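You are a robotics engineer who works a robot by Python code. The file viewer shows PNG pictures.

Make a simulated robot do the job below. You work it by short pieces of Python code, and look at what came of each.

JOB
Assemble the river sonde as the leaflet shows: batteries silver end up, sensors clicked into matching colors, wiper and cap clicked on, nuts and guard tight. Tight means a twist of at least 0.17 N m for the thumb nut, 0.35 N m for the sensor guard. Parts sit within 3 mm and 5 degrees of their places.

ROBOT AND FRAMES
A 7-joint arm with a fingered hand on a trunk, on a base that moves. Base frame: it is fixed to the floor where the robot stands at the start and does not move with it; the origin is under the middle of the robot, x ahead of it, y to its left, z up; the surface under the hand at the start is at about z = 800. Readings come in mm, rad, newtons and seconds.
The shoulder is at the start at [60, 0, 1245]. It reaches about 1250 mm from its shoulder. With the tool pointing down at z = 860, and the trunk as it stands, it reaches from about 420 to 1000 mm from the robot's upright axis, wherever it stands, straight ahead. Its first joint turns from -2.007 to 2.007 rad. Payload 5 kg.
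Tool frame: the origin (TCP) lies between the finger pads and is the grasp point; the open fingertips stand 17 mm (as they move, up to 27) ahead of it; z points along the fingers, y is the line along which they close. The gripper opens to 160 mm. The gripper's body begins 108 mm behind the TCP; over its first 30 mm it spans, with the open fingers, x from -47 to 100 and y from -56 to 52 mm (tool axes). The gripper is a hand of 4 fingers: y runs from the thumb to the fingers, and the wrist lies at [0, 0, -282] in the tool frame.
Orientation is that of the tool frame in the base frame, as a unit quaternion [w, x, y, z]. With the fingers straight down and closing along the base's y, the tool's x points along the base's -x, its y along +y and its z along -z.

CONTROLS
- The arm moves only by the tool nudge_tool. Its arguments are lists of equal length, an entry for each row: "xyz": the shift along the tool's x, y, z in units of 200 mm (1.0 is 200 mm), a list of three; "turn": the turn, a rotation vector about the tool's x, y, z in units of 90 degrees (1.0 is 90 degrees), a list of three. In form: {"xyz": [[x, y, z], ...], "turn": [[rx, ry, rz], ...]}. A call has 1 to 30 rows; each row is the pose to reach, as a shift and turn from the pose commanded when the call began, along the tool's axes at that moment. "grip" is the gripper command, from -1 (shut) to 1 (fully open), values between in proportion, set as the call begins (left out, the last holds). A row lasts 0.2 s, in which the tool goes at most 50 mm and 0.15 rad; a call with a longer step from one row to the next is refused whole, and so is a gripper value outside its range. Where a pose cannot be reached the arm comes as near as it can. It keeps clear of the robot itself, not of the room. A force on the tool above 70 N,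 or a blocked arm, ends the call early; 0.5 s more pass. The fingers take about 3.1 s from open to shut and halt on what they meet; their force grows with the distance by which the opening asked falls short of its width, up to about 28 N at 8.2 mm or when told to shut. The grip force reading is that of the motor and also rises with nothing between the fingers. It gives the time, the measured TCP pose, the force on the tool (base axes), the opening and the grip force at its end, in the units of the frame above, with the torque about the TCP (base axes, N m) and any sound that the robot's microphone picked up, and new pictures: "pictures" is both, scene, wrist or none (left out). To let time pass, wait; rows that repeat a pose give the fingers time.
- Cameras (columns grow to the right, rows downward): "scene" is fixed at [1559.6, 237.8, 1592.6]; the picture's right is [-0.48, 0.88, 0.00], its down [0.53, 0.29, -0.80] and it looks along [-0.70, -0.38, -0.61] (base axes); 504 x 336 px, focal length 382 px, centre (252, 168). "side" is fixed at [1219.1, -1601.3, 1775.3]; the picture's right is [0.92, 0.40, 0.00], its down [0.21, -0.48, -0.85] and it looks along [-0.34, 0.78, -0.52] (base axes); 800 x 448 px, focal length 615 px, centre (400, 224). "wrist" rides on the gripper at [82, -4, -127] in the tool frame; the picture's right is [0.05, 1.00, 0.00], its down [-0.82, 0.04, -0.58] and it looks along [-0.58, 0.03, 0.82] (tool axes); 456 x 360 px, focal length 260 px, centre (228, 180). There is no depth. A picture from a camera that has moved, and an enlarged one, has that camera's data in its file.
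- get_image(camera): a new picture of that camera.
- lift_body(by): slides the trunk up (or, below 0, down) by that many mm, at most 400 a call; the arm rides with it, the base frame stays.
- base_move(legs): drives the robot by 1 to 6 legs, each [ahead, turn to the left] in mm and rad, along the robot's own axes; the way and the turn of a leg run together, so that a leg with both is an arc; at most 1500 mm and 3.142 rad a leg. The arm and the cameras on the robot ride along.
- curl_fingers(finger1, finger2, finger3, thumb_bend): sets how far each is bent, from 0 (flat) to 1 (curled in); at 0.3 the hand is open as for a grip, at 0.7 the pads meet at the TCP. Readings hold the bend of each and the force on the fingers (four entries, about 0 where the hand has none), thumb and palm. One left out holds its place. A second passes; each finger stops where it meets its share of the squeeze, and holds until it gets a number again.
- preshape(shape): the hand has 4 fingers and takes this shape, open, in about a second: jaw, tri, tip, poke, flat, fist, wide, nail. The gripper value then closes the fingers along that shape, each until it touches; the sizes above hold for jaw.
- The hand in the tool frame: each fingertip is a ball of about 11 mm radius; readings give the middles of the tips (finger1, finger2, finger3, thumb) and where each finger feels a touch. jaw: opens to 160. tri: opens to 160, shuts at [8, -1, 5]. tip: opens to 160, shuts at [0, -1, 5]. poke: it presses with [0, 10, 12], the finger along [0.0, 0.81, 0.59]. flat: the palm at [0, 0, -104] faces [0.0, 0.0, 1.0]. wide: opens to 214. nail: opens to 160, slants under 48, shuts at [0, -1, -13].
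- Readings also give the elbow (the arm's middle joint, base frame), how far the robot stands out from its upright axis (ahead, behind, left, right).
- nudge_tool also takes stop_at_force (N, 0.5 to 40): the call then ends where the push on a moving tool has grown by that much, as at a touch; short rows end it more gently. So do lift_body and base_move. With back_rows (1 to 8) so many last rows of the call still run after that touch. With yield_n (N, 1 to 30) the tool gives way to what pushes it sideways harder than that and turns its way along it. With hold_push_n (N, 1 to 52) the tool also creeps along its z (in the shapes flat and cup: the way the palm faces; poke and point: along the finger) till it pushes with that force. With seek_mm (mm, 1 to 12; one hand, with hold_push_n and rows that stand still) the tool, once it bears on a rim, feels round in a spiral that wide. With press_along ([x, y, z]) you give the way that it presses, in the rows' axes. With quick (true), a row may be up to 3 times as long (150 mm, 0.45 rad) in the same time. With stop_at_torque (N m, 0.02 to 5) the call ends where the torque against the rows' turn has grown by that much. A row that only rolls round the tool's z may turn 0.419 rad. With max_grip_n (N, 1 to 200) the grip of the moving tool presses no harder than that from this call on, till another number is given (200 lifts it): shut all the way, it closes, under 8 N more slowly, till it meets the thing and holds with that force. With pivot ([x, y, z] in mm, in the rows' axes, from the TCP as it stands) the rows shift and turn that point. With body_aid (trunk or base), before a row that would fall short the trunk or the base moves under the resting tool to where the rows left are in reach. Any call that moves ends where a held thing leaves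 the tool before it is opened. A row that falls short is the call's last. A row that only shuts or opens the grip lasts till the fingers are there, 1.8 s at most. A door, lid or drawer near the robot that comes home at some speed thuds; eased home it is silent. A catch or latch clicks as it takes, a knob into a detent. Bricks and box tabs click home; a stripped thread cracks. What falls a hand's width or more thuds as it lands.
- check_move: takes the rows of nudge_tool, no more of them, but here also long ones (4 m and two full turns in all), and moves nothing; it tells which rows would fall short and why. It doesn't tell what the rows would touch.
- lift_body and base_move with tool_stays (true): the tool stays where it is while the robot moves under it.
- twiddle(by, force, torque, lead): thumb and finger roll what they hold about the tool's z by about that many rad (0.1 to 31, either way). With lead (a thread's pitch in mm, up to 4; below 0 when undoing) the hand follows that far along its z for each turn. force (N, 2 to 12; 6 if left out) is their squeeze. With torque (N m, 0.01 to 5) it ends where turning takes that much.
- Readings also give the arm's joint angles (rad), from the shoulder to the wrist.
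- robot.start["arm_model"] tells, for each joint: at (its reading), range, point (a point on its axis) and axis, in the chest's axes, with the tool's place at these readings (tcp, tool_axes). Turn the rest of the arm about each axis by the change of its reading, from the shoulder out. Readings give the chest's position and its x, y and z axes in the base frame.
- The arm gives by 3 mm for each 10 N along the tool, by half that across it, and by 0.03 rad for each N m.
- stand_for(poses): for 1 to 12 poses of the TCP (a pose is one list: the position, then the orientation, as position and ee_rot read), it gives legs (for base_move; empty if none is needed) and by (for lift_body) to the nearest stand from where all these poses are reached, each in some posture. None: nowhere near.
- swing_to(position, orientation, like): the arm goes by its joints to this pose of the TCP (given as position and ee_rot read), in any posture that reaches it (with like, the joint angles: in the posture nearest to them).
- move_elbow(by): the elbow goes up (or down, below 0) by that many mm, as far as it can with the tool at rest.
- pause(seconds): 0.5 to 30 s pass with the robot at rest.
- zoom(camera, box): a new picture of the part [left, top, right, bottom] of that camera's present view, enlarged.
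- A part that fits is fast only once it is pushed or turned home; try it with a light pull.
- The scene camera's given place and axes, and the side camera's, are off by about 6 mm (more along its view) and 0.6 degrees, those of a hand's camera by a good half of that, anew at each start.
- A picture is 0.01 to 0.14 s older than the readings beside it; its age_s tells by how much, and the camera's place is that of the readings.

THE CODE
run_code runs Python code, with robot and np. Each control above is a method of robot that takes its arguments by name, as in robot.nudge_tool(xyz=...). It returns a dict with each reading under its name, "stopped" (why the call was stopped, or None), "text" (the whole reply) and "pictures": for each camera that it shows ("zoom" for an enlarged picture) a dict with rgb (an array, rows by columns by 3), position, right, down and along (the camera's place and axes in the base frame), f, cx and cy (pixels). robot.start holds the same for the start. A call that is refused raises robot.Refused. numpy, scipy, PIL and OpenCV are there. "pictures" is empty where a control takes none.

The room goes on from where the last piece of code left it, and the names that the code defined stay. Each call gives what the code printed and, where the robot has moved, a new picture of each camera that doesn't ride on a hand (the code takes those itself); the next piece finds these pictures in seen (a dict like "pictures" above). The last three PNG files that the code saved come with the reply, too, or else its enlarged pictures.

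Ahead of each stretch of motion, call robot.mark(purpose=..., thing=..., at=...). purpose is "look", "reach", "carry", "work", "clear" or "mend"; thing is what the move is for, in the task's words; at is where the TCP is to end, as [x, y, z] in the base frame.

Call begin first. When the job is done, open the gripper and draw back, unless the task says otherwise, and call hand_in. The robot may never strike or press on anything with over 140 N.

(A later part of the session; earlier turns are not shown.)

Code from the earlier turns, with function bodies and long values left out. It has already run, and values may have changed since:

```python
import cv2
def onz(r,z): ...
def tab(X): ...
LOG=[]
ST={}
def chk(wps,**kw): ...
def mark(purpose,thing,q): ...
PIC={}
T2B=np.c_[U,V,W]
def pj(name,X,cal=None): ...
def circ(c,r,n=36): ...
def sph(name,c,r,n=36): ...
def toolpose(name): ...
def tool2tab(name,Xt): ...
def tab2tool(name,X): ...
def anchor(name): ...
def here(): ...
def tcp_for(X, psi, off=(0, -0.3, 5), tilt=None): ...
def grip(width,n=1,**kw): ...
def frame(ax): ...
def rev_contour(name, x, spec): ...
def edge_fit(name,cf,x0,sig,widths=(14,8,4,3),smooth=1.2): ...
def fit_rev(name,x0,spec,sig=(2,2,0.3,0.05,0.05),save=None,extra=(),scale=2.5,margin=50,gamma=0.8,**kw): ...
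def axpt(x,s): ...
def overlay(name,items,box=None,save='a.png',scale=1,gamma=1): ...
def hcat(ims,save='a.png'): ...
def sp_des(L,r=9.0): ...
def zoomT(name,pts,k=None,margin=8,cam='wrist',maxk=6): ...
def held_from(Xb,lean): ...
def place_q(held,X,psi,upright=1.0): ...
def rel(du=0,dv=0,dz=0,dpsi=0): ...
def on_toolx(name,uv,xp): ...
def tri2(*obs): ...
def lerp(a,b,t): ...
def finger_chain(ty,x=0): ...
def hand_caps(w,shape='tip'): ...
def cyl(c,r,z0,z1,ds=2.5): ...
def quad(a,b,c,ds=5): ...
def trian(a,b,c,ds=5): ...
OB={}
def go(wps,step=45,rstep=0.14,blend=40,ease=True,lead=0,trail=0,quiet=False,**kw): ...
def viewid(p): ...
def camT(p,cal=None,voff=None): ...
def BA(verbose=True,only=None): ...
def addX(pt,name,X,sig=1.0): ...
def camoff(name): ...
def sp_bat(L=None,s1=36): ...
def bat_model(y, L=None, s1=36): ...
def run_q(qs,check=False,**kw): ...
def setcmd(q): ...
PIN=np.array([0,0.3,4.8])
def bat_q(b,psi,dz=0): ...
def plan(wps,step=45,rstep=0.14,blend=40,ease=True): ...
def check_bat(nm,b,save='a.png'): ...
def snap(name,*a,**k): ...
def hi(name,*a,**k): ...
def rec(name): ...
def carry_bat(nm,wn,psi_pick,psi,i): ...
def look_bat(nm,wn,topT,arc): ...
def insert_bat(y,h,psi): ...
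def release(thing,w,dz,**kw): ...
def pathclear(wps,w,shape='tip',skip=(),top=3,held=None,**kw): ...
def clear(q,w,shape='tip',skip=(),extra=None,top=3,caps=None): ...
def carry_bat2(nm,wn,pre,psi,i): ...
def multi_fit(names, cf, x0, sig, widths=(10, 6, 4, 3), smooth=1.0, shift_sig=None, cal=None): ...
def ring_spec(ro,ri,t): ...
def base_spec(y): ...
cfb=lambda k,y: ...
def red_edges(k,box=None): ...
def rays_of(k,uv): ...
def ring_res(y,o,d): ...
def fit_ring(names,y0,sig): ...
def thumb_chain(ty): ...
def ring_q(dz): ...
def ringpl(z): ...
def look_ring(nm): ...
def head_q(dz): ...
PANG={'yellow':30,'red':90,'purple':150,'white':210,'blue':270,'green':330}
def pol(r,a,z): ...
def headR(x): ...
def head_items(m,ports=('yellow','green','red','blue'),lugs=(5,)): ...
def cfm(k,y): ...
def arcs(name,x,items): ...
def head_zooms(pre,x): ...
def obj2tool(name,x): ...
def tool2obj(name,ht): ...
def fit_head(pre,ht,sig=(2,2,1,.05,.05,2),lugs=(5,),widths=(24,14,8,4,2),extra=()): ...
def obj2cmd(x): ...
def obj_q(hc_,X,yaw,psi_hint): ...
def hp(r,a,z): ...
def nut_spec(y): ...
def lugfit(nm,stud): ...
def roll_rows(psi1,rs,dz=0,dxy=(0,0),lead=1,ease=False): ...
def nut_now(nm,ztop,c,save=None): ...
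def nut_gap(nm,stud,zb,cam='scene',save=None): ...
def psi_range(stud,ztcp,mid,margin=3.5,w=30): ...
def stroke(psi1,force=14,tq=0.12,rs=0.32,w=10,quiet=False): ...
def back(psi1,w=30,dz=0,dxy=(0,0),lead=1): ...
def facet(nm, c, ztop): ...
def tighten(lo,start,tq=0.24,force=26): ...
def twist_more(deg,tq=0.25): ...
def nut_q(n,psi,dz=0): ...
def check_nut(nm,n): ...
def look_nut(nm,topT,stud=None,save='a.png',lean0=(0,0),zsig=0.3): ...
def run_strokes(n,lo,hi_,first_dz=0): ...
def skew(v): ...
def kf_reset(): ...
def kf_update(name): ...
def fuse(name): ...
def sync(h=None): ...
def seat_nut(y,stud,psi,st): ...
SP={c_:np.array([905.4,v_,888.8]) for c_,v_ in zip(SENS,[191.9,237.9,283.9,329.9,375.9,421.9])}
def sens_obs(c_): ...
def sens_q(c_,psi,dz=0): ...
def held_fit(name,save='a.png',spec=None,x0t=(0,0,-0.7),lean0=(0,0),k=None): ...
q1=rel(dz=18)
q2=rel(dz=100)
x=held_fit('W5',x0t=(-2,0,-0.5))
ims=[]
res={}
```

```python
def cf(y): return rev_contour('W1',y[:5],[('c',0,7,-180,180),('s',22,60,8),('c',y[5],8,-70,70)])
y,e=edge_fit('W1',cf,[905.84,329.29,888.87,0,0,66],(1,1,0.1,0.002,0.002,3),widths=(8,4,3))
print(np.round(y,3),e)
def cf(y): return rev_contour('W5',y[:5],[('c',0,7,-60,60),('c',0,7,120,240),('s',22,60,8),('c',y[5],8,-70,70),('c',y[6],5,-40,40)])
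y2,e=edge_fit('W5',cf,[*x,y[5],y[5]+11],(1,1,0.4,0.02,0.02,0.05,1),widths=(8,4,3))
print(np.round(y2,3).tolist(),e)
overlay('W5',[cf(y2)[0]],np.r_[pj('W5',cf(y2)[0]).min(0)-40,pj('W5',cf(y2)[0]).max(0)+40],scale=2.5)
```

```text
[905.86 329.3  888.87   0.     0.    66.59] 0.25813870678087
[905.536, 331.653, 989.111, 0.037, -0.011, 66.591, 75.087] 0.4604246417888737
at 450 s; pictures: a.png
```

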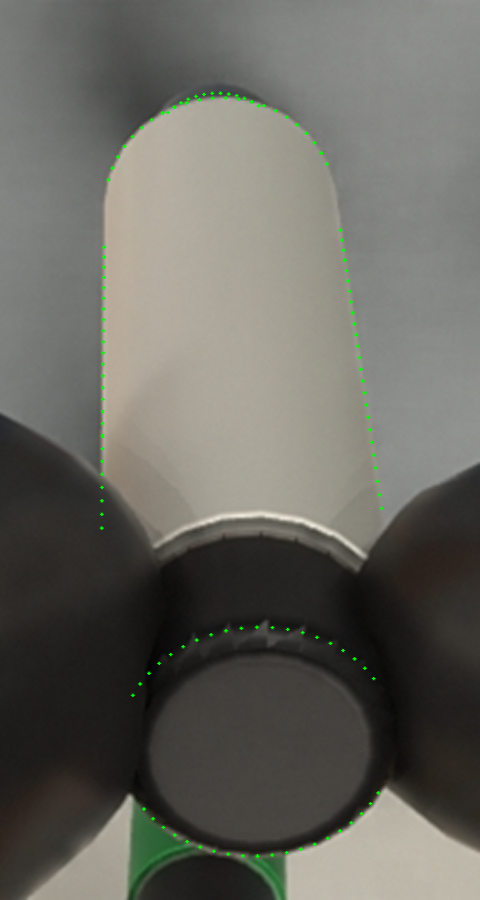

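```python
HSPEC=[('c',0,7,-60,60),('c',0,7,120,240),('s',22,60,8),('c',66.6,8,-70,70)]
SL=77.5
def held_fit(name,save='a.png',x0t=None,lean0=None,extra_pts=None):
    o=tab(ST['cp']); Rc=T2B.T@ST['cR'].as_matrix()
    if x0t is None: x0t=HELD['top']
    ax=HELD.get('ax',np.array([0,0,1.])) if lean0 is None else None
    top=o+Rc@np.array(x0t)
    zoomT(name,[top+[0,0,5],top+[0,0,-100]+Rc@[12,0,0],top+Rc@[0,22,5],top+Rc@[0,-22,5]],margin=10)
    top=tool2tab(name,x0t)
    if lean0 is None:
        a=toolpose(name)[1]@ax; lean0=(-a[0]/a[2],-a[1]/a[2])
    x,e=fit_rev(name,[*top,*lean0],HSPEC,sig=(2,2,0.5,0.03,0.03),save=save,scale=2,margin=120)
    HELD['top']=tab2tool(name,x[:3]); b=tab2tool(name,axpt(x,SL)); HELD['ax']=(b-HELD['top'])/SL
    print(name,np.round(x,3).tolist(),round(e,2),'tool top',HELD['top'],'bottom',b,'tab bottom',axpt(x,SL))
    return x
HELD={'top':np.array([-2.3,0,-0.4])}
x=held_fit('W6',lean0=(0.037,-0.011))
held=held_from(axpt(x,SL),x[3:5]); print(held)
PZ=919.8
qh=place_q(held,hp(32,210,PZ+5),-140); print(qh)
wps=[(905,200,1010,-90),(895,-150,1030,-100),(815,-400,1040,-120),(715,-475,1035,-135),(qh[0]-3,qh[1]-6,1022,-140,qh[4]),qh]
print(pathclear(wps,11,held=[([0,0,0],[0,0,72],8)],top=8,blend=[60,100,80,40,12]))
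chk(wps)
```

```text
W6 [905.501, 331.637, 989.09, 0.038, -0.011] 0.25 tool top [-2.33  0.06 -0.3 ] bottom [-1.57 -2.58 77.15] tab bottom [908.41 330.75 911.65]
(array([-1.54, -2.68, 76.71]), array([ 0.01, -0.04,  1.  ]))
(np.float64(664.7297803463531), np.float64(-424.5462660429872), np.float64(1859.5388861726408), -140, array([-2.08, -0.61,  0.  ]))
[(14.3, 'leaf', 'o', [843.0, -313.0, 1037.0, -113.0]), (19.5, 'post', 'o', [779.0, -426.0, 1038.0, -125.0]), (24.0, 'port_white', 'held', [669.0, -436.0, 1024.0, -139.0]), (25.4, 's_blue', 'held', [905.0, 299.0, 993.0, -90.0]), (26.9, 'port_blue', 'held', [678.0, -444.0, 1026.0, -138.0]), (28.3, 'nutR', 'held', [678.0, -444.0, 1026.0, -138.0]), (32.9, 's_purple', 'held', [905.0, 252.0, 1001.0, -90.0]), (33.8, 'pole0', 'o', [905.0, 264.0, 999.0, -90.0])]
would fall short: row 26, 27, 28, 29, 30 (row 26: joint 6, 7 at its end (1 is at the shoulder); short by 21.0 mm and 0.0 rad; the last pose is in reach with the trunk moved by 350.0 mm; with body_aid the robot looks for a place from which the rows are in reach)
fingertips at the last pose, as now bent (base frame): [[461.0, -501.0, 1860.0], [525.0, -568.0, 1853.0], [519.0, -483.0, 1858.0], [539.0, -597.0, 1855.0]]
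at 450 s; pictures: scene, side, a.png
```

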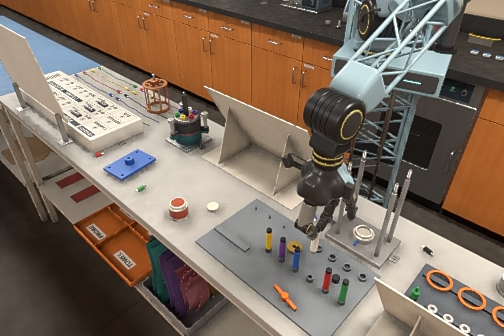

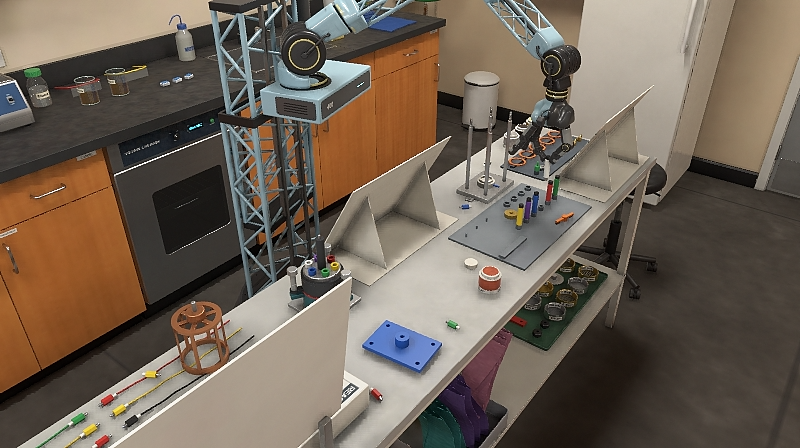

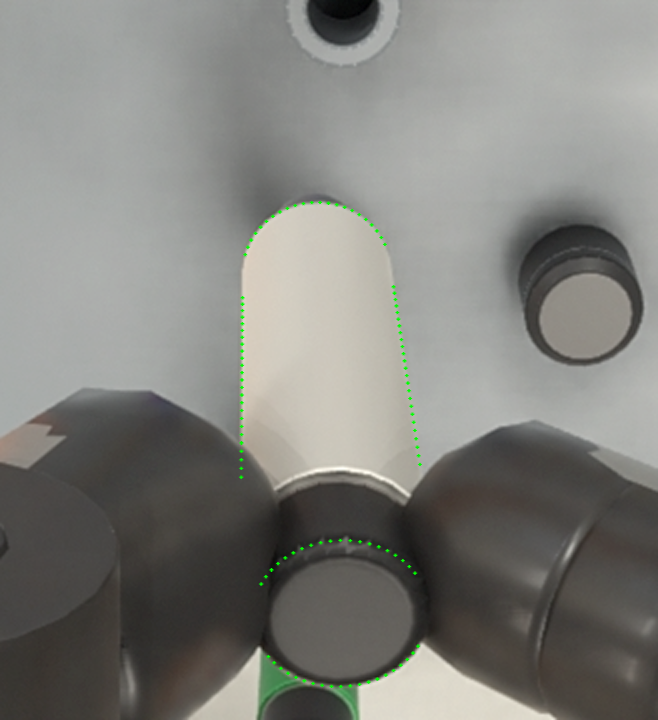

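```python
def port(c,z=PZ): return np.r_[hp(32,PANG[c],0)[:2],z]
qh=place_q(held,port('white',PZ+7),-140); print(qh)
wps=[(905,200,1005,-90),(905,-170,1025,-95),(840,-420,1040,-115),(720,-480,1038,-132),(qh[0]+2,qh[1]-8,1024,-140,qh[4]),qh]
BL=[60,100,80,40,12]
print(pathclear(wps,11,held=[([0,0,0],[0,0,72],8)],top=8,blend=BL))
chk(wps)
```

```text
(np.float64(664.7297803463531), np.float64(-424.5462660429872), np.float64(1003.5388861726408), -140, array([-2.08, -0.61,  0.  ]))
[(3.6, 'port_white', 'held', [665.0, -425.0, 1004.0, -140.0]), (14.2, 'post', 't0', [665.0, -425.0, 1004.0, -140.0]), (15.6, 'hbody', 'held', [665.0, -425.0, 1004.0, -140.0]), (16.6, 'port_purple', 'held', [665.0, -425.0, 1004.0, -140.0]), (24.3, 's_blue', 'held', [905.0, 299.0, 992.0, -90.0]), (26.1, 'port_blue', 'held', [667.0, -431.0, 1019.0, -140.0]), (29.3, 'nutR', 'held', [667.0, -431.0, 1019.0, -140.0]), (30.0, 's_purple', 'held', [905.0, 252.0, 998.0, -90.0])]
every row is in reach
fingertips at the last pose, as now bent (base frame): [[461.0, -501.0, 1004.0], [525.0, -568.0, 997.0], [519.0, -483.0, 1002.0], [539.0, -597.0, 999.0]]
at 450 s; pictures: scene, side
```

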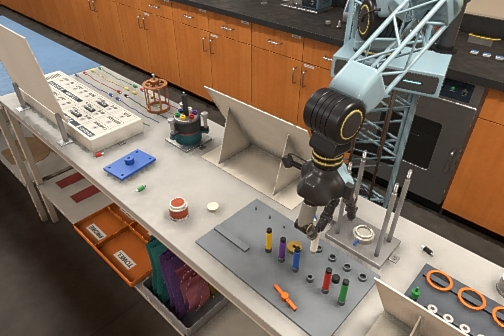

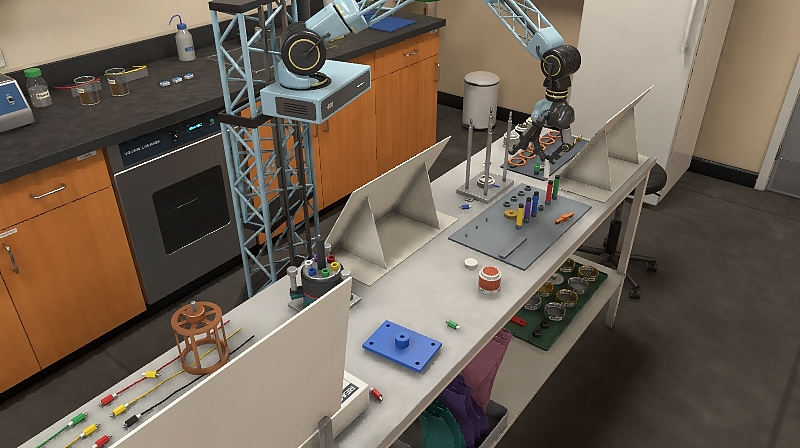

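```python
mark('carry','white sensor',qh)
go(wps,step=[45,45,45,35,25,12],blend=BL)
x=held_fit('W7',save=None)
def port_fit(name,c,x,save='a.png',arc=(-75,75)):
    P0=port(c)
    xp,e=fit_rev(name,[*P0,0,0],[('c',0,9.47,*arc)],sig=(2,2,0.01,1e-4,1e-4),widths=(12,7,4,3))
    P=rev_contour(name,xp,[('c',0,9.47,-180,180)])[0]; S=rev_contour(name,x,HSPEC)[0]
    uv=pj(name,np.vstack([P,S]))
    overlay(name,[S,P],np.r_[uv.min(0)-[130,40],uv.max(0)+[130,20]],save=save,scale=2.2,gamma=0.8)
    print('port',xp[:3],'model diff',xp[:2]-P0[:2],round(e,2),'plug - port',axpt(x,SL)-xp[:3])
    return xp[:3]
xp=port_fit('W7','white',x); rec('W7')
```

```text
t 455.3 tab [ 664.27 -425.16 1003.6 ] yaw -139.94 zax [-0.011, 0.035, -0.999] F [0.4, -0.5, -0.2] T [0.02, -0.01, -0.02] w 11.1 gf 26.0 stop None
   > touch: [-, [-0.7, 8.3, 6.6], -, [-0.7, -7.8, 6.4]]
   > joints allow a turn about the tool's z of: [0.524, -6.283]
W7 [666.432, -423.203, 1003.745, -0.008, -0.006] 0.4 tool top [-2.46 -0.19 -0.4 ] bottom [-0.72 -2.93 77.03] tab bottom [ 665.85 -423.67  926.25]
port [ 667.99 -423.2   919.8 ] model diff [ 1.52 -0.26] 0.22 plug - port [-2.14 -0.47  6.45]
W7 cmd [ 664.59 -424.57 1003.4 ] read-cmd [-0.32 -0.59  0.2 ] cam-cmd [-0.36  0.37 -0.52] yaw err 0.04 zax [-0.0131, 0.0355, -0.9993]
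at 455 s; pictures: scene, side, a.png
```

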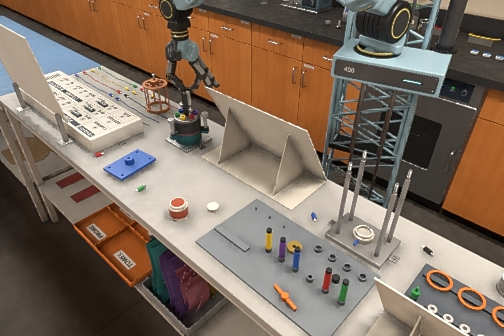

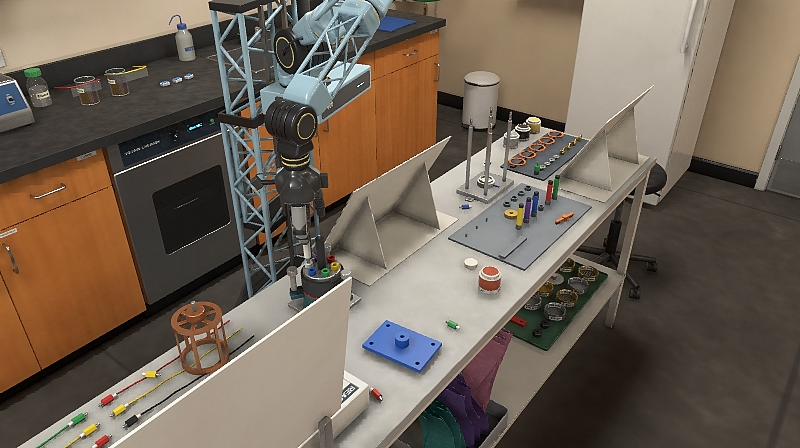

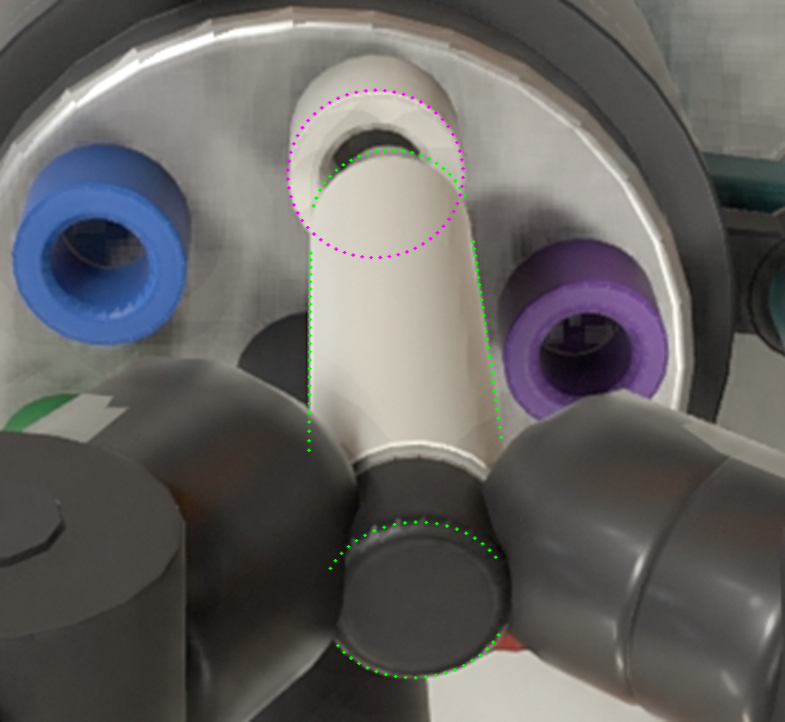

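```python
def ports_fit(name,cols,arcs=None):
    # shift (du,dv,dz) of the whole port pattern
    def cf(y):
        Ps=[];Ts=[]
        for c in cols:
            a=(arcs or {}).get(c,(-180,180))
            P,T=rev_contour(name,[*(port(c)+y),0,0],[('c',0,9.47,*a)]); Ps.append(P);Ts.append(T)
        return np.vstack(Ps),np.vstack(Ts)
    y,e=edge_fit(name,cf,[0,0,0],(2,2,0.3),widths=(12,7,4,3)); return y,e,cf(y)[0]
y,e,P=ports_fit('W7',['blue','purple','white'],{'purple':(-120,120),'white':(-80,80)})
print(y,e)
x2,e=fit_rev('W7',[*x[:3],0,0],HSPEC[:3],sig=(2,2,0.5,0.03,0.03))
print(np.round(x2,3).tolist(),axpt(x2,SL))
uv=pj('W7',port('white'))[0] if pj('W7',port('white')).ndim>1 else pj('W7',port('white'))
box=[uv[0]-60,uv[1]-65,uv[0]+60,uv[1]+65]
a=overlay('W7',[],box,save=None,scale=5,gamma=1.6)
b=overlay('W7',[P,rev_contour('W7',x,[('c',66.6,8,-90,90)])[0],rev_contour('W7',x,[('c',SL,5,-90,90)])[0]],box,save=None,scale=5,gamma=1.6)
hcat([a,b])
```

```text
[1.66 0.07 0.44] 0.6280718130796877
[666.383, -423.242, 1003.831, -0.009, -0.008] [ 665.71 -423.87  926.34]
at 455 s; pictures: a.png
```

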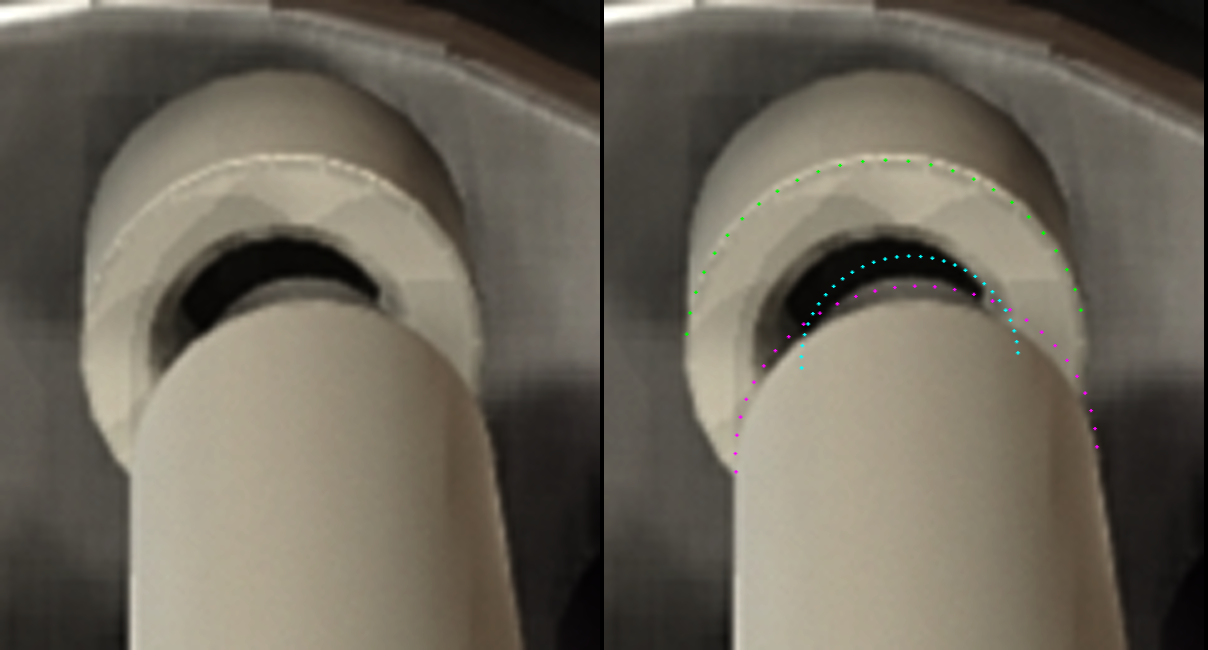

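```python
q1=rel(du=1.6,dv=0.1,dz=-3); q2=rel(du=1.6,dv=0.1,dz=-13); q3=rel(du=1.6,dv=0.1,dz=-21)
mark('work','white sensor',rel(du=1.6,dv=0.1,dz=-17.3))
r=go([q1,q2,q3],step=[3,4,2],blend=1,ease=False,stop_at_force=10)
x=held_fit('W8')
```

```text
t 457.6 tab [ 666.79 -424.9   988.3 ] yaw -139.94 zax [-0.014, 0.036, -0.999] F [-0.2, 0.6, 3.7] T [0.07, 0.01, -0.01] w 11.2 gf 25.6 stop stopped in row 8: the force on the tool changed by as much as was asked; the commanded pose now lies on the row's line, as far along as the tool got
   > touch: [-, [-0.9, 7.7, 6.9], -, [-1.7, -7.1, 4.4]]
   > joints allow a turn about the tool's z of: [0.524, -6.283]
   > heard: snap
   > stopped in row 8: the force on the tool changed by as much as was asked; the commanded pose now lies on the row's line, as far along as the tool got
W8 [668.074, -423.13, 988.545, -0.023, -0.025] 0.48 tool top [-2.64  0.25 -0.47] bottom [ 0.95 -2.84 76.88] tab bottom [ 666.29 -425.04  911.09]
at 458 s; pictures: scene, side, a.png
```

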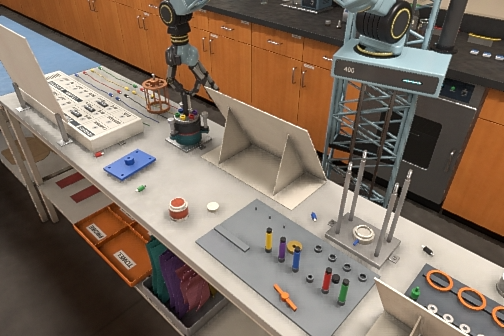

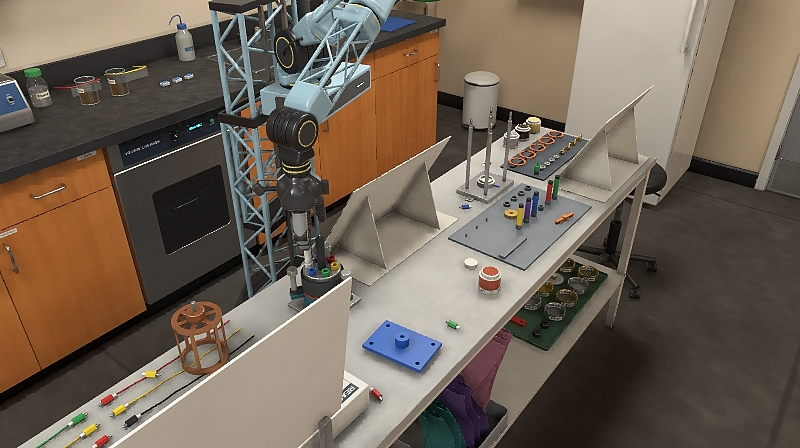

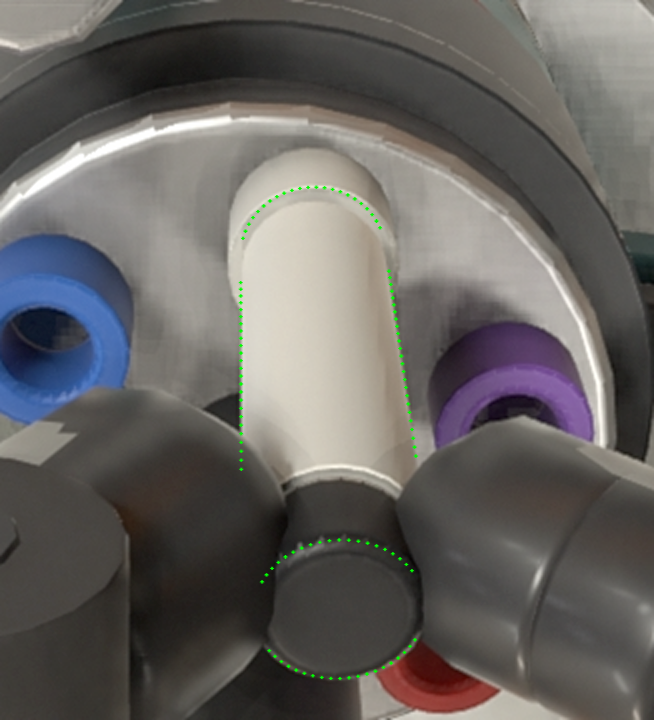

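```python
def side_look(c,name='S',cam='side',k=6,sc=7):
    P0=port(c); zoomT(name,[P0],cam=cam,k=k); uv=pj(name,np.array([P0]))[0]
    return overlay(name,[],[uv[0]-45,uv[1]-40,uv[0]+45,uv[1]+35],save=None,scale=sc)
hcat([side_look('white'),side_look('white','S2','scene')])
```

```text
at 458 s; pictures: a.png
```

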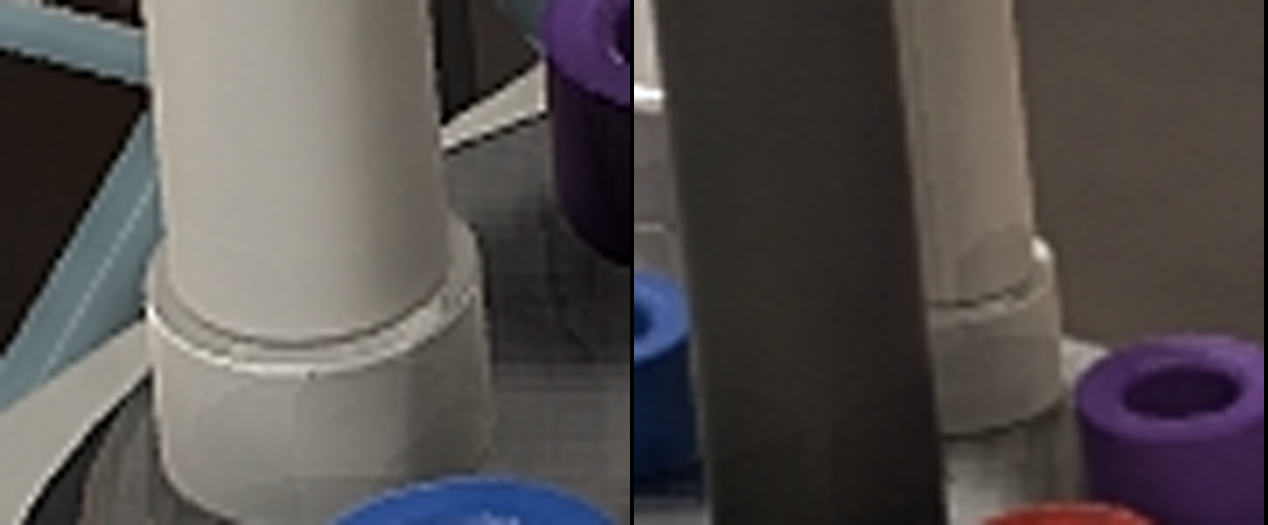

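```python
def pull(thing,dz=2.5):
    q=rel(dz=dz); mark('work',thing,q)
    return go([q],ease=False,trail=2)
r=pull('white sensor',2.6)
```

```text
t 458.3 tab [ 666.77 -424.8   988.7 ] yaw -139.94 zax [-0.014, 0.036, -0.999] F [-0.8, 0.7, -3.5] T [0.03, 0.04, 0.0] w 11.1 gf 25.6 stop None
   > mean force: [-0.09, 0.41, -3.72]
   > touch: [-, [-1.0, 8.3, 6.2], -, [-1.9, -6.8, 4.4]]
   > joints allow a turn about the tool's z of: [0.524, -6.283]
at 458 s; pictures: scene, side
```

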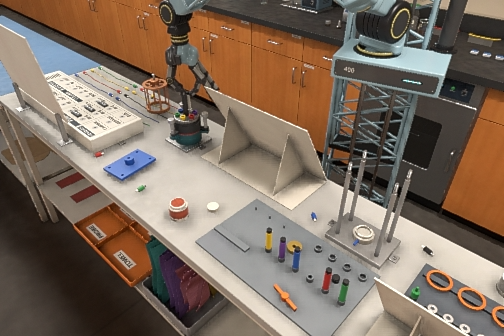

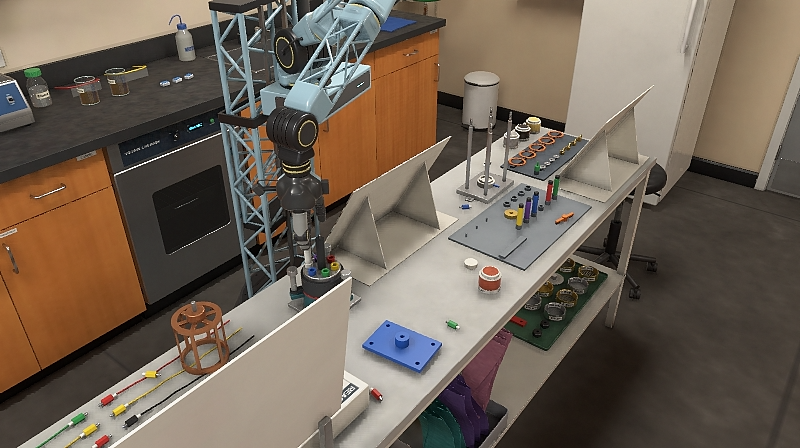

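```python
OB['in_white']=sens_obs('white')
SP['white']=np.array([905.84,329.3,888.87])
c=here(); qb=sens_q('blue',-90)
print(c,qb)
wps=[(c[0],c[1],1030,c[3],np.zeros(3)),(730,-470,1042,-130),(845,-410,1040,-112),(905,-170,1020,-92),(qb[0],qb[1]-25,945,-90),(qb[0],qb[1],920,-90),qb]
BL=[15,40,80,100,25,10]
print(pathclear(wps,25,top=8,blend=BL))
chk(wps)
```

```text
[ 666.19 -424.47  990.91 -140.  ] (np.float64(905.5786511284097), np.float64(284.05244597904493), np.float64(888.3999999999999), -90)
[(3.5, 's_blue', 'f0', [906.0, 284.0, 888.0, -90.0]), (4.4, 'in_white', 'f0', [666.0, -424.0, 997.0, -140.0]), (15.7, 'post', 't0', [666.0, -424.0, 997.0, -140.0]), (32.5, 's_purple', 'f0', [906.0, 284.0, 888.0, -90.0]), (34.2, 'pole0', 'o', [906.0, 258.0, 942.0, -90.0]), (36.4, 'leaf', 'o', [666.0, -424.0, 997.0, -140.0]), (51.7, 's_yellow', 'f0', [905.0, 200.0, 955.0, -90.0]), (52.9, 'weight', 'o', [906.0, 284.0, 888.0, -90.0])]
every row is in reach
fingertips at the last pose, as now bent (base frame): [[842.0, 37.0, 885.0], [935.0, 43.0, 881.0], [865.0, 93.0, 882.0], [964.0, 36.0, 884.0]]
at 458 s; pictures: scene, side
```

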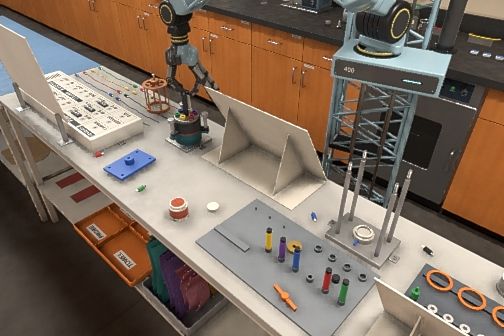

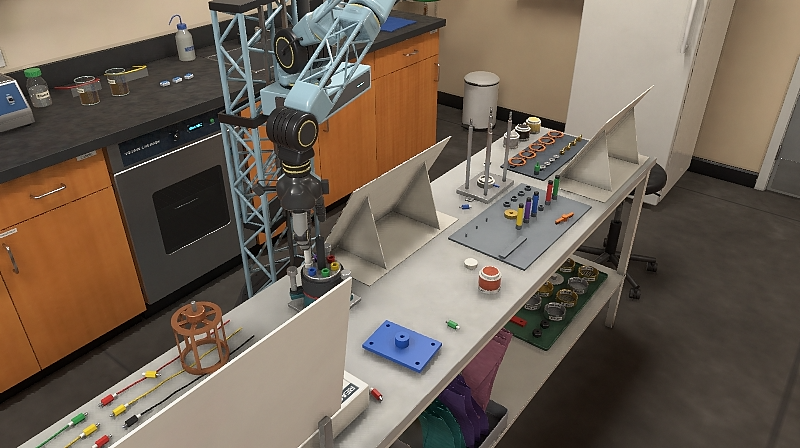

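```python
release('white sensor',27,36)
wps=[(730,-470,1042,-130),(845,-410,1040,-112),(905,-170,1020,-92),(qb[0],qb[1]-25,945,-90),(qb[0],qb[1],920,-90),qb]
mark('reach','blue sensor',qb)
go(wps,step=[40,45,45,45,25,14],blend=[40,80,100,25,10])
def tray_fit(name,c,save='a.png'):
    X=SP[c]; Rc=T2B.T@ST['cR'].as_matrix()
    zoomT(name,[X+[0,0,3],X+[0,0,-75],X+Rc@[0,22,5],X+Rc@[0,-22,5]],margin=10)
    x,e=fit_rev(name,[*X,0,0],[('c',0,7,-180,180),('s',13,62,8),('c',66.6,8,-70,70)],sig=(2,2,0.3,0.006,0.006),save=save,scale=2,margin=120)
    t=tab2tool(name,axpt(x,5)); d=toolpose(name)[1]@(t-PIN)
    print(name,np.round(x,3).tolist(),round(e,2),'tool',t,'shift',d); rec(name)
    return x,d
x,d=tray_fit('B1','blue')
```

```text
t 460.5 tab [ 664.06 -425.12 1024.8 ] yaw -140.04 zax [-0.002, 0.004, -1.0] F [-0.3, 0.5, -0.4] T [0.0, -0.03, 0.02] w 27.6 gf 0.0 stop None
   > joints allow a turn about the tool's z of: [0.524, -6.283]
t 466.0 tab [905.72 284.51 887.7 ] yaw -90.27 zax [-0.001, -0.002, -1.0] F [-0.2, -0.4, -0.1] T [0.01, 0.02, 0.0] w 27.6 gf 0.1 stop None
   > joints allow a turn about the tool's z of: [0.175, -6.283]
B1 [905.845, 284.104, 888.673, 0.0, -0.006] 0.48 tool [ 0.   -0.29  4.24] shift [ 0.59 -0.01  0.56]
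B1 cmd [905.6  284.04 888.19] read-cmd [ 0.13  0.47 -0.49] cam-cmd [-0.25 -0.35 -0.63] yaw err -0.19 zax [-0.0027, 0.0006, -1.0]
at 466 s; pictures: scene, side, a.png
```

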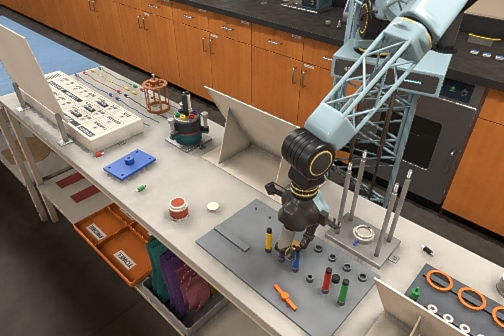

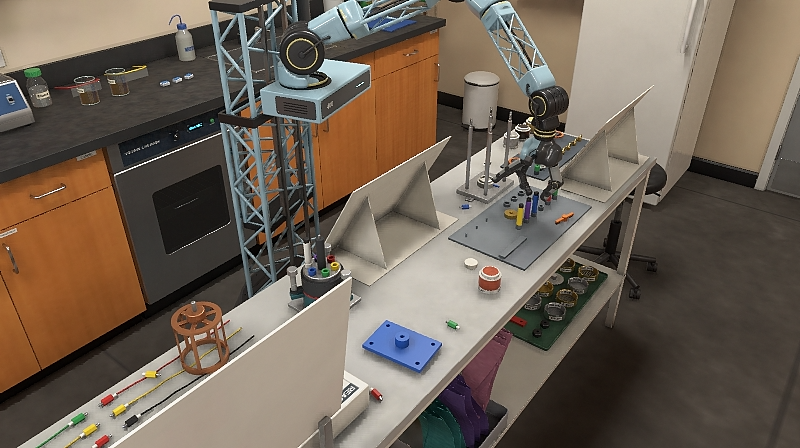

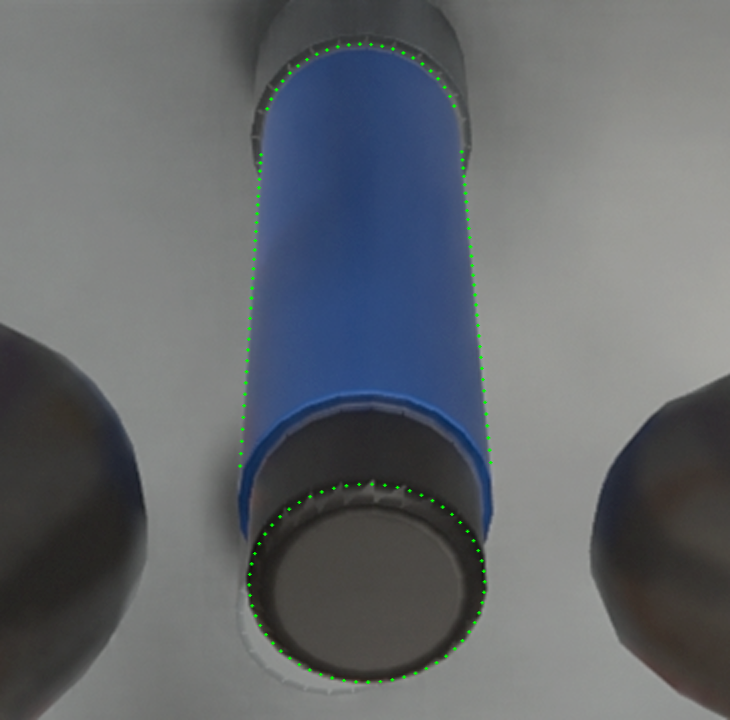

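```python
grip(0,max_grip_n=18)
HELD={'top':np.array([0,0,-0.7])}
x=held_fit('B2',lean0=(0,0))
OB.pop('s_blue',None)
def guess_held():
    # top as measured, lean as the pinch leaves it
    t=HELD['top']+[0,0,0]; o=np.array([HELD['ax'][0]*0.5,-0.036,1.]); o/=np.linalg.norm(o); HELD['ax']=o
    return t+SL*o,o
held=guess_held()
qh=place_q(held,port('blue',PZ+7),-70); print(qh)
c=here()
wps=[(c[0],c[1],c[2]+16,-90),(c[0],c[1],1000,-90),(905,-170,1025,-85),(835,-420,1040,-75),(735,-462,1035,-70),(qh[0]+4,qh[1]-3,1022,-70,qh[4]),qh]
BL=[8,30,100,80,30,10]
print(pathclear(wps,11,held=[([0,0,0],[0,0,72],8)],top=8,blend=BL))
chk(wps)
```

```text
t 467.5 tab [905.63 284.49 887.7 ] yaw -90.27 zax [-0.003, -0.0, -1.0] F [-0.2, 0.2, 0.4] T [0.0, 0.02, -0.01] w 12.0 gf 18.2 stop None
   > mean force: [-0.06, -0.1, 0.25]
   > touch: [-, [0.4, 8.4, 6.6], -, [-0.2, -7.4, 5.6]]
   > joints allow a turn about the tool's z of: [0.175, -6.283]
   tips [-0.1, 16.0, 5.3] [-0.5, -15.9, 3.4] [0.0, 15.0, 0.0, 0.0, 14.9, 0.1]
B2 [904.605, 284.975, 888.342, 0.021, -0.011] 0.25 tool top [-0.9   0.91 -0.49] bottom [ 0.03 -0.93 76.98] tab bottom [906.23 284.09 810.86]
(np.float64(695.4125670719112), np.float64(-439.34139508066244), np.float64(1003.7699369716853), -70, array([-2.06, -0.35,  0.  ]))
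[(3.9, 'port_blue', 'held', [695.0, -439.0, 1004.0, -70.0]), (8.9, 'tray', 'held', [906.0, 284.0, 895.0, -90.0]), (9.9, 'in_white', 'f0', [695.0, -439.0, 1004.0, -70.0]), (10.3, 'post', 't0', [695.0, -439.0, 1004.0, -70.0]), (15.8, 'hbody', 'held', [695.0, -439.0, 1004.0, -70.0]), (20.8, 'port_white', 'held', [697.0, -440.0, 1009.0, -70.0]), (27.6, 'port_green', 'held', [700.0, -443.0, 1020.0, -70.0]), (30.3, 's_purple', 't0', [906.0, 284.0, 895.0, -90.0])]
every row is in reach
fingertips at the last pose, as now bent (base frame): [[447.0, -644.0, 1013.0], [541.0, -605.0, 998.0], [443.0, -584.0, 1011.0], [573.0, -603.0, 998.0]]
at 468 s; pictures: scene, side, a.png
```

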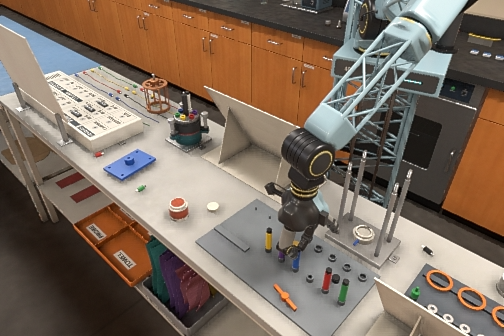

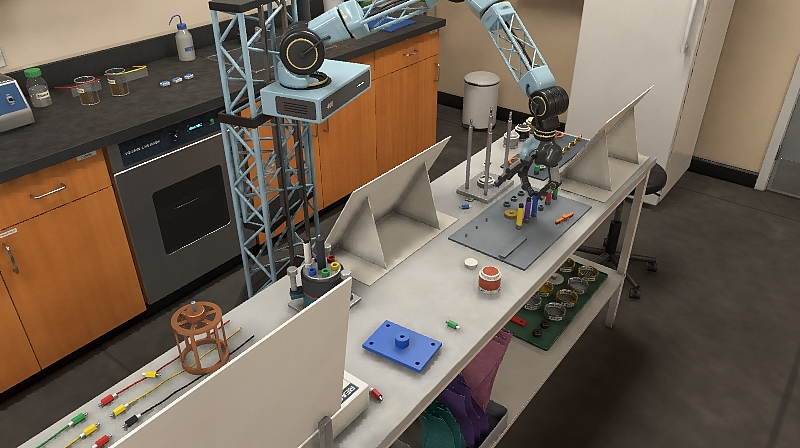

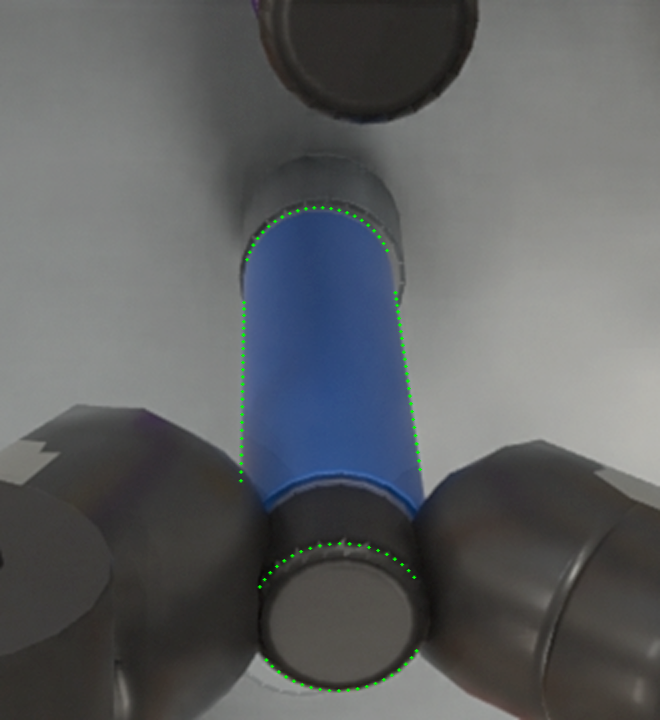

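```python
mark('carry','blue sensor',qh)
go(wps,step=[8,35,45,45,35,25,12],blend=BL)
def hover_look(name,c,others,arcs=None):
    x=held_fit(name,save=None)
    arcs={c:(-80,80),**(arcs or {})}
    y,e,P=ports_fit(name,[c]+others,arcs)
    S=rev_contour(name,x,HSPEC)[0]; uv=pj(name,np.vstack([P,S]))
    a=overlay(name,[S,P],np.r_[uv.min(0)-[30,40],uv.max(0)+[30,20]],save=None,scale=2,gamma=0.8)
    u0=pj(name,np.array([port(c)]))[0]; box=[u0[0]-55,u0[1]-60,u0[0]+55,u0[1]+60]
    b=overlay(name,[rev_contour(name,x,[('c',66.6,8,-90,90)])[0],P],box,save=None,scale=4.5)
    hcat([a,b])
    xp=port(c)+[y[0],y[1],0]
    # port centre at its own fitted height
    print('ports shift',y,round(e,2),'plug - port',axpt(x,SL)-xp); rec(name)
    return x,xp
x,xp=hover_look('B3','blue',['green'],{'green':(-100,100)})
```

```text
t 470.0 tab [ 908.03  107.06 1010.4 ] yaw -88.33 zax [-0.002, 0.001, -1.0] F [0.0, -0.4, 0.3] T [0.01, -0.01, 0.0] w 0.1 gf 8.1 stop stopped in row 10: the held thing left the tool; the commanded pose is now the measured one
   > joints allow a turn about the tool's z of: [0.524, -6.283]
   > stopped in row 10: the held thing left the tool; the commanded pose is now the measured one
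B3 [906.799, 107.625, 1010.633, 0.033, 0.014] 0.89 tool top [-0.71  0.48 -0.48] bottom [-1.36 -2.06 76.98] tab bottom [909.35 108.69 933.18]
Traceback (most recent call last):
  File "code117", line 16, in <module>
    x,xp=hover_look('B3','blue',['green'],{'green':(-100,100)})
         ~~~~~~~~~~^^^^^^^^^^^^^^^^^^^^^^^^^^^^^^^^^^^^^^^^^^^^
  File "code117", line 10, in hover_look
    b=overlay(name,[rev_contour(name,x,[('c',66.6,8,-90,90)])[0],P],box,save=None,scale=4.5)
  File "code23", line 5, in overlay
    c=cv2.resize(im[box[1]:box[3],box[0]:box[2]],None,fx=scale,fy=scale,interpolation=cv2.INTER_CUBIC)
cv2.error: OpenCV(4.12.0) /io/opencv/modules/imgproc/src/resize.cpp:4208: error: (-215:Assertion failed) !ssize.empty() in function 'resize'
at 470 s; pictures: scene, side, 680_zoom.png
```

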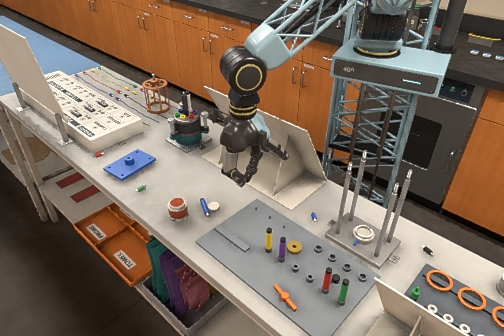

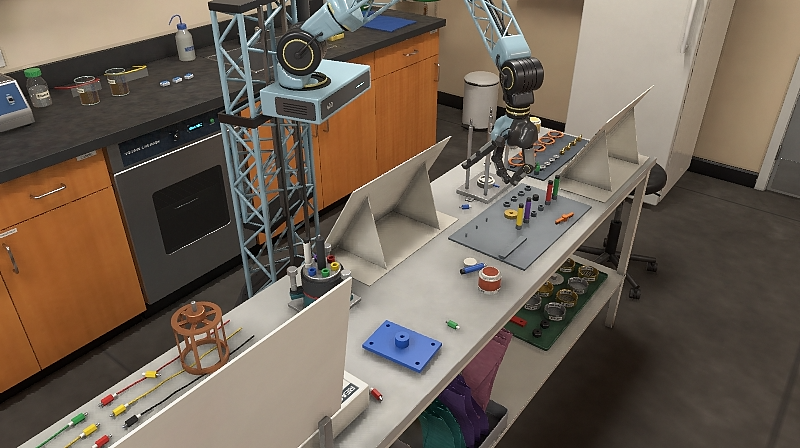

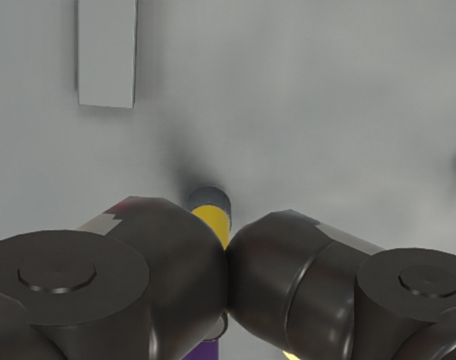

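```python
a=snap('D1',cam='scene'); b=snap('D2',cam='side'); w=snap('D3')
hcat([cv2.resize(a['rgb'],None,fx=2,fy=2,interpolation=cv2.INTER_CUBIC)],'a.png')
hcat([cv2.resize(b['rgb'],None,fx=1.4,fy=1.4,interpolation=cv2.INTER_CUBIC)],'b.png')
hcat([cv2.resize(w['rgb'],None,fx=2,fy=2,interpolation=cv2.INTER_CUBIC)],'c.png')
print(LOG[-1])
```

```text
time_s: 470.0
position: [904.8, -131.6, 1010.4]
ee_rot: [0.0, -0.62, 0.784, 0.001]
ft_force: [0.0, -0.4, 0.3]
wrist_torque: [0.01, -0.01, 0.0]
gripper_width: 0.1
grasp_force: 8.1
shape: tip
bend: [0.02, 0.7, 0.02, 0.7]
finger forces: [0.0, 0.1, 0.0, 0.0, 0.0, 0.0]
fingertips: [[29.6, 123.0, -13.2], [-0.3, 10.0, 6.3], [-29.9, 124.3, -14.4], [0.0, -12.3, 4.6]]
joint angles: [-0.349, 0.887, -0.801, 1.646, 0.759, 0.944, 2.639]
elbow: [592.7, 109.6, 1538.8]
joints allow a turn about the tool's z of: [0.524, -6.283]
trunk travel left (down, up): [-600.0, 390.0]
robot x, y, heading: [135.8, 2.9, -0.002]
stands out: [835.0, 310.0, 350.0, 350.0]
chest position: [141.0, -1.0, 1245.1]
chest axes: [[1.0, 0.0006, -0.0002], [-0.0006, 1.0, 0.0004], [0.0002, -0.0004, 1.0]]
stopped in row 10: the held thing left the tool; the commanded pose is now the measured one
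at 470 s; pictures: a.png, b.png, c.png
```

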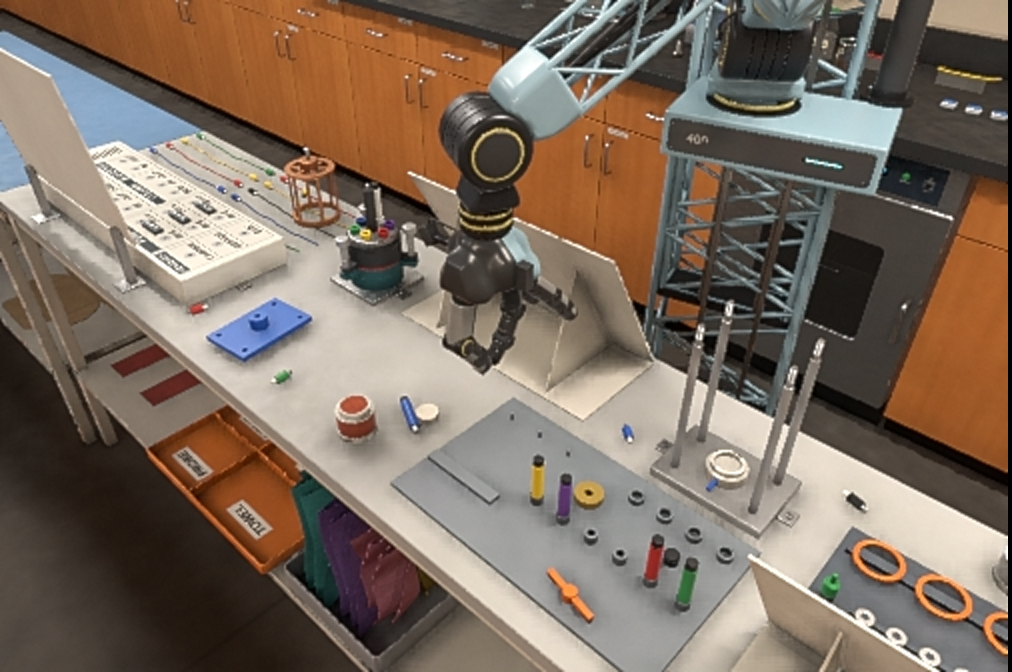

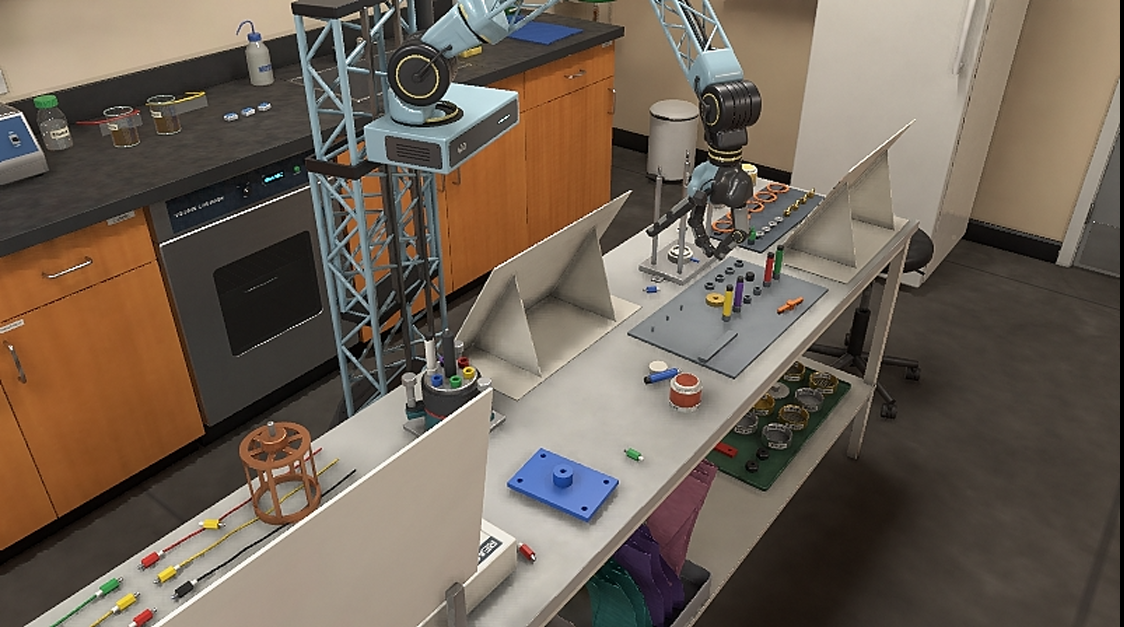

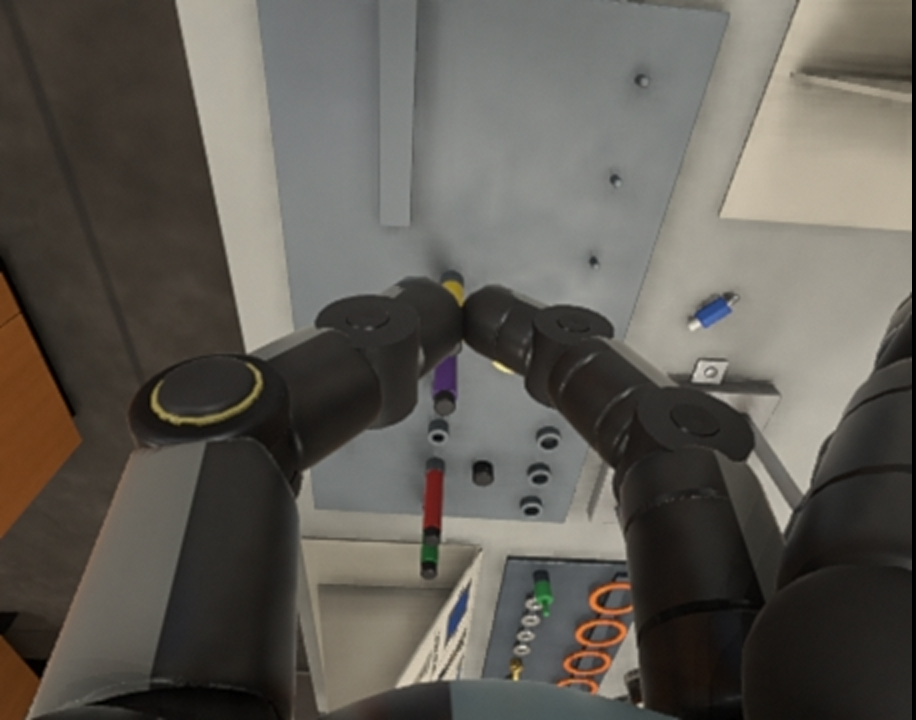

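```python
Xg=onz('D1',[[205,207]],809)[0] if True else None
print(Xg)
zoomT('E1',[Xg],cam='scene',k=6); zoomT('E2',[Xg],cam='side',k=6)
hcat([cv2.resize(PIC['E1']['rgb'],None,fx=2,fy=2,interpolation=cv2.INTER_CUBIC)],'a.png')
hcat([cv2.resize(PIC['E2']['rgb'],None,fx=1.5,fy=1.5,interpolation=cv2.INTER_CUBIC)],'b.png')
print(list(PIC.keys()))
```

```text
Traceback (most recent call last):
  File "code119", line 1, in <module>
    Xg=onz('D1',[[205,207]],809)[0] if True else None
       ~~~^^^^^^^^^^^^^^^^^^^^^^
TypeError: onz() takes 2 positional arguments but 3 were given
at 470 s; pictures: none, as the robot has not moved
```

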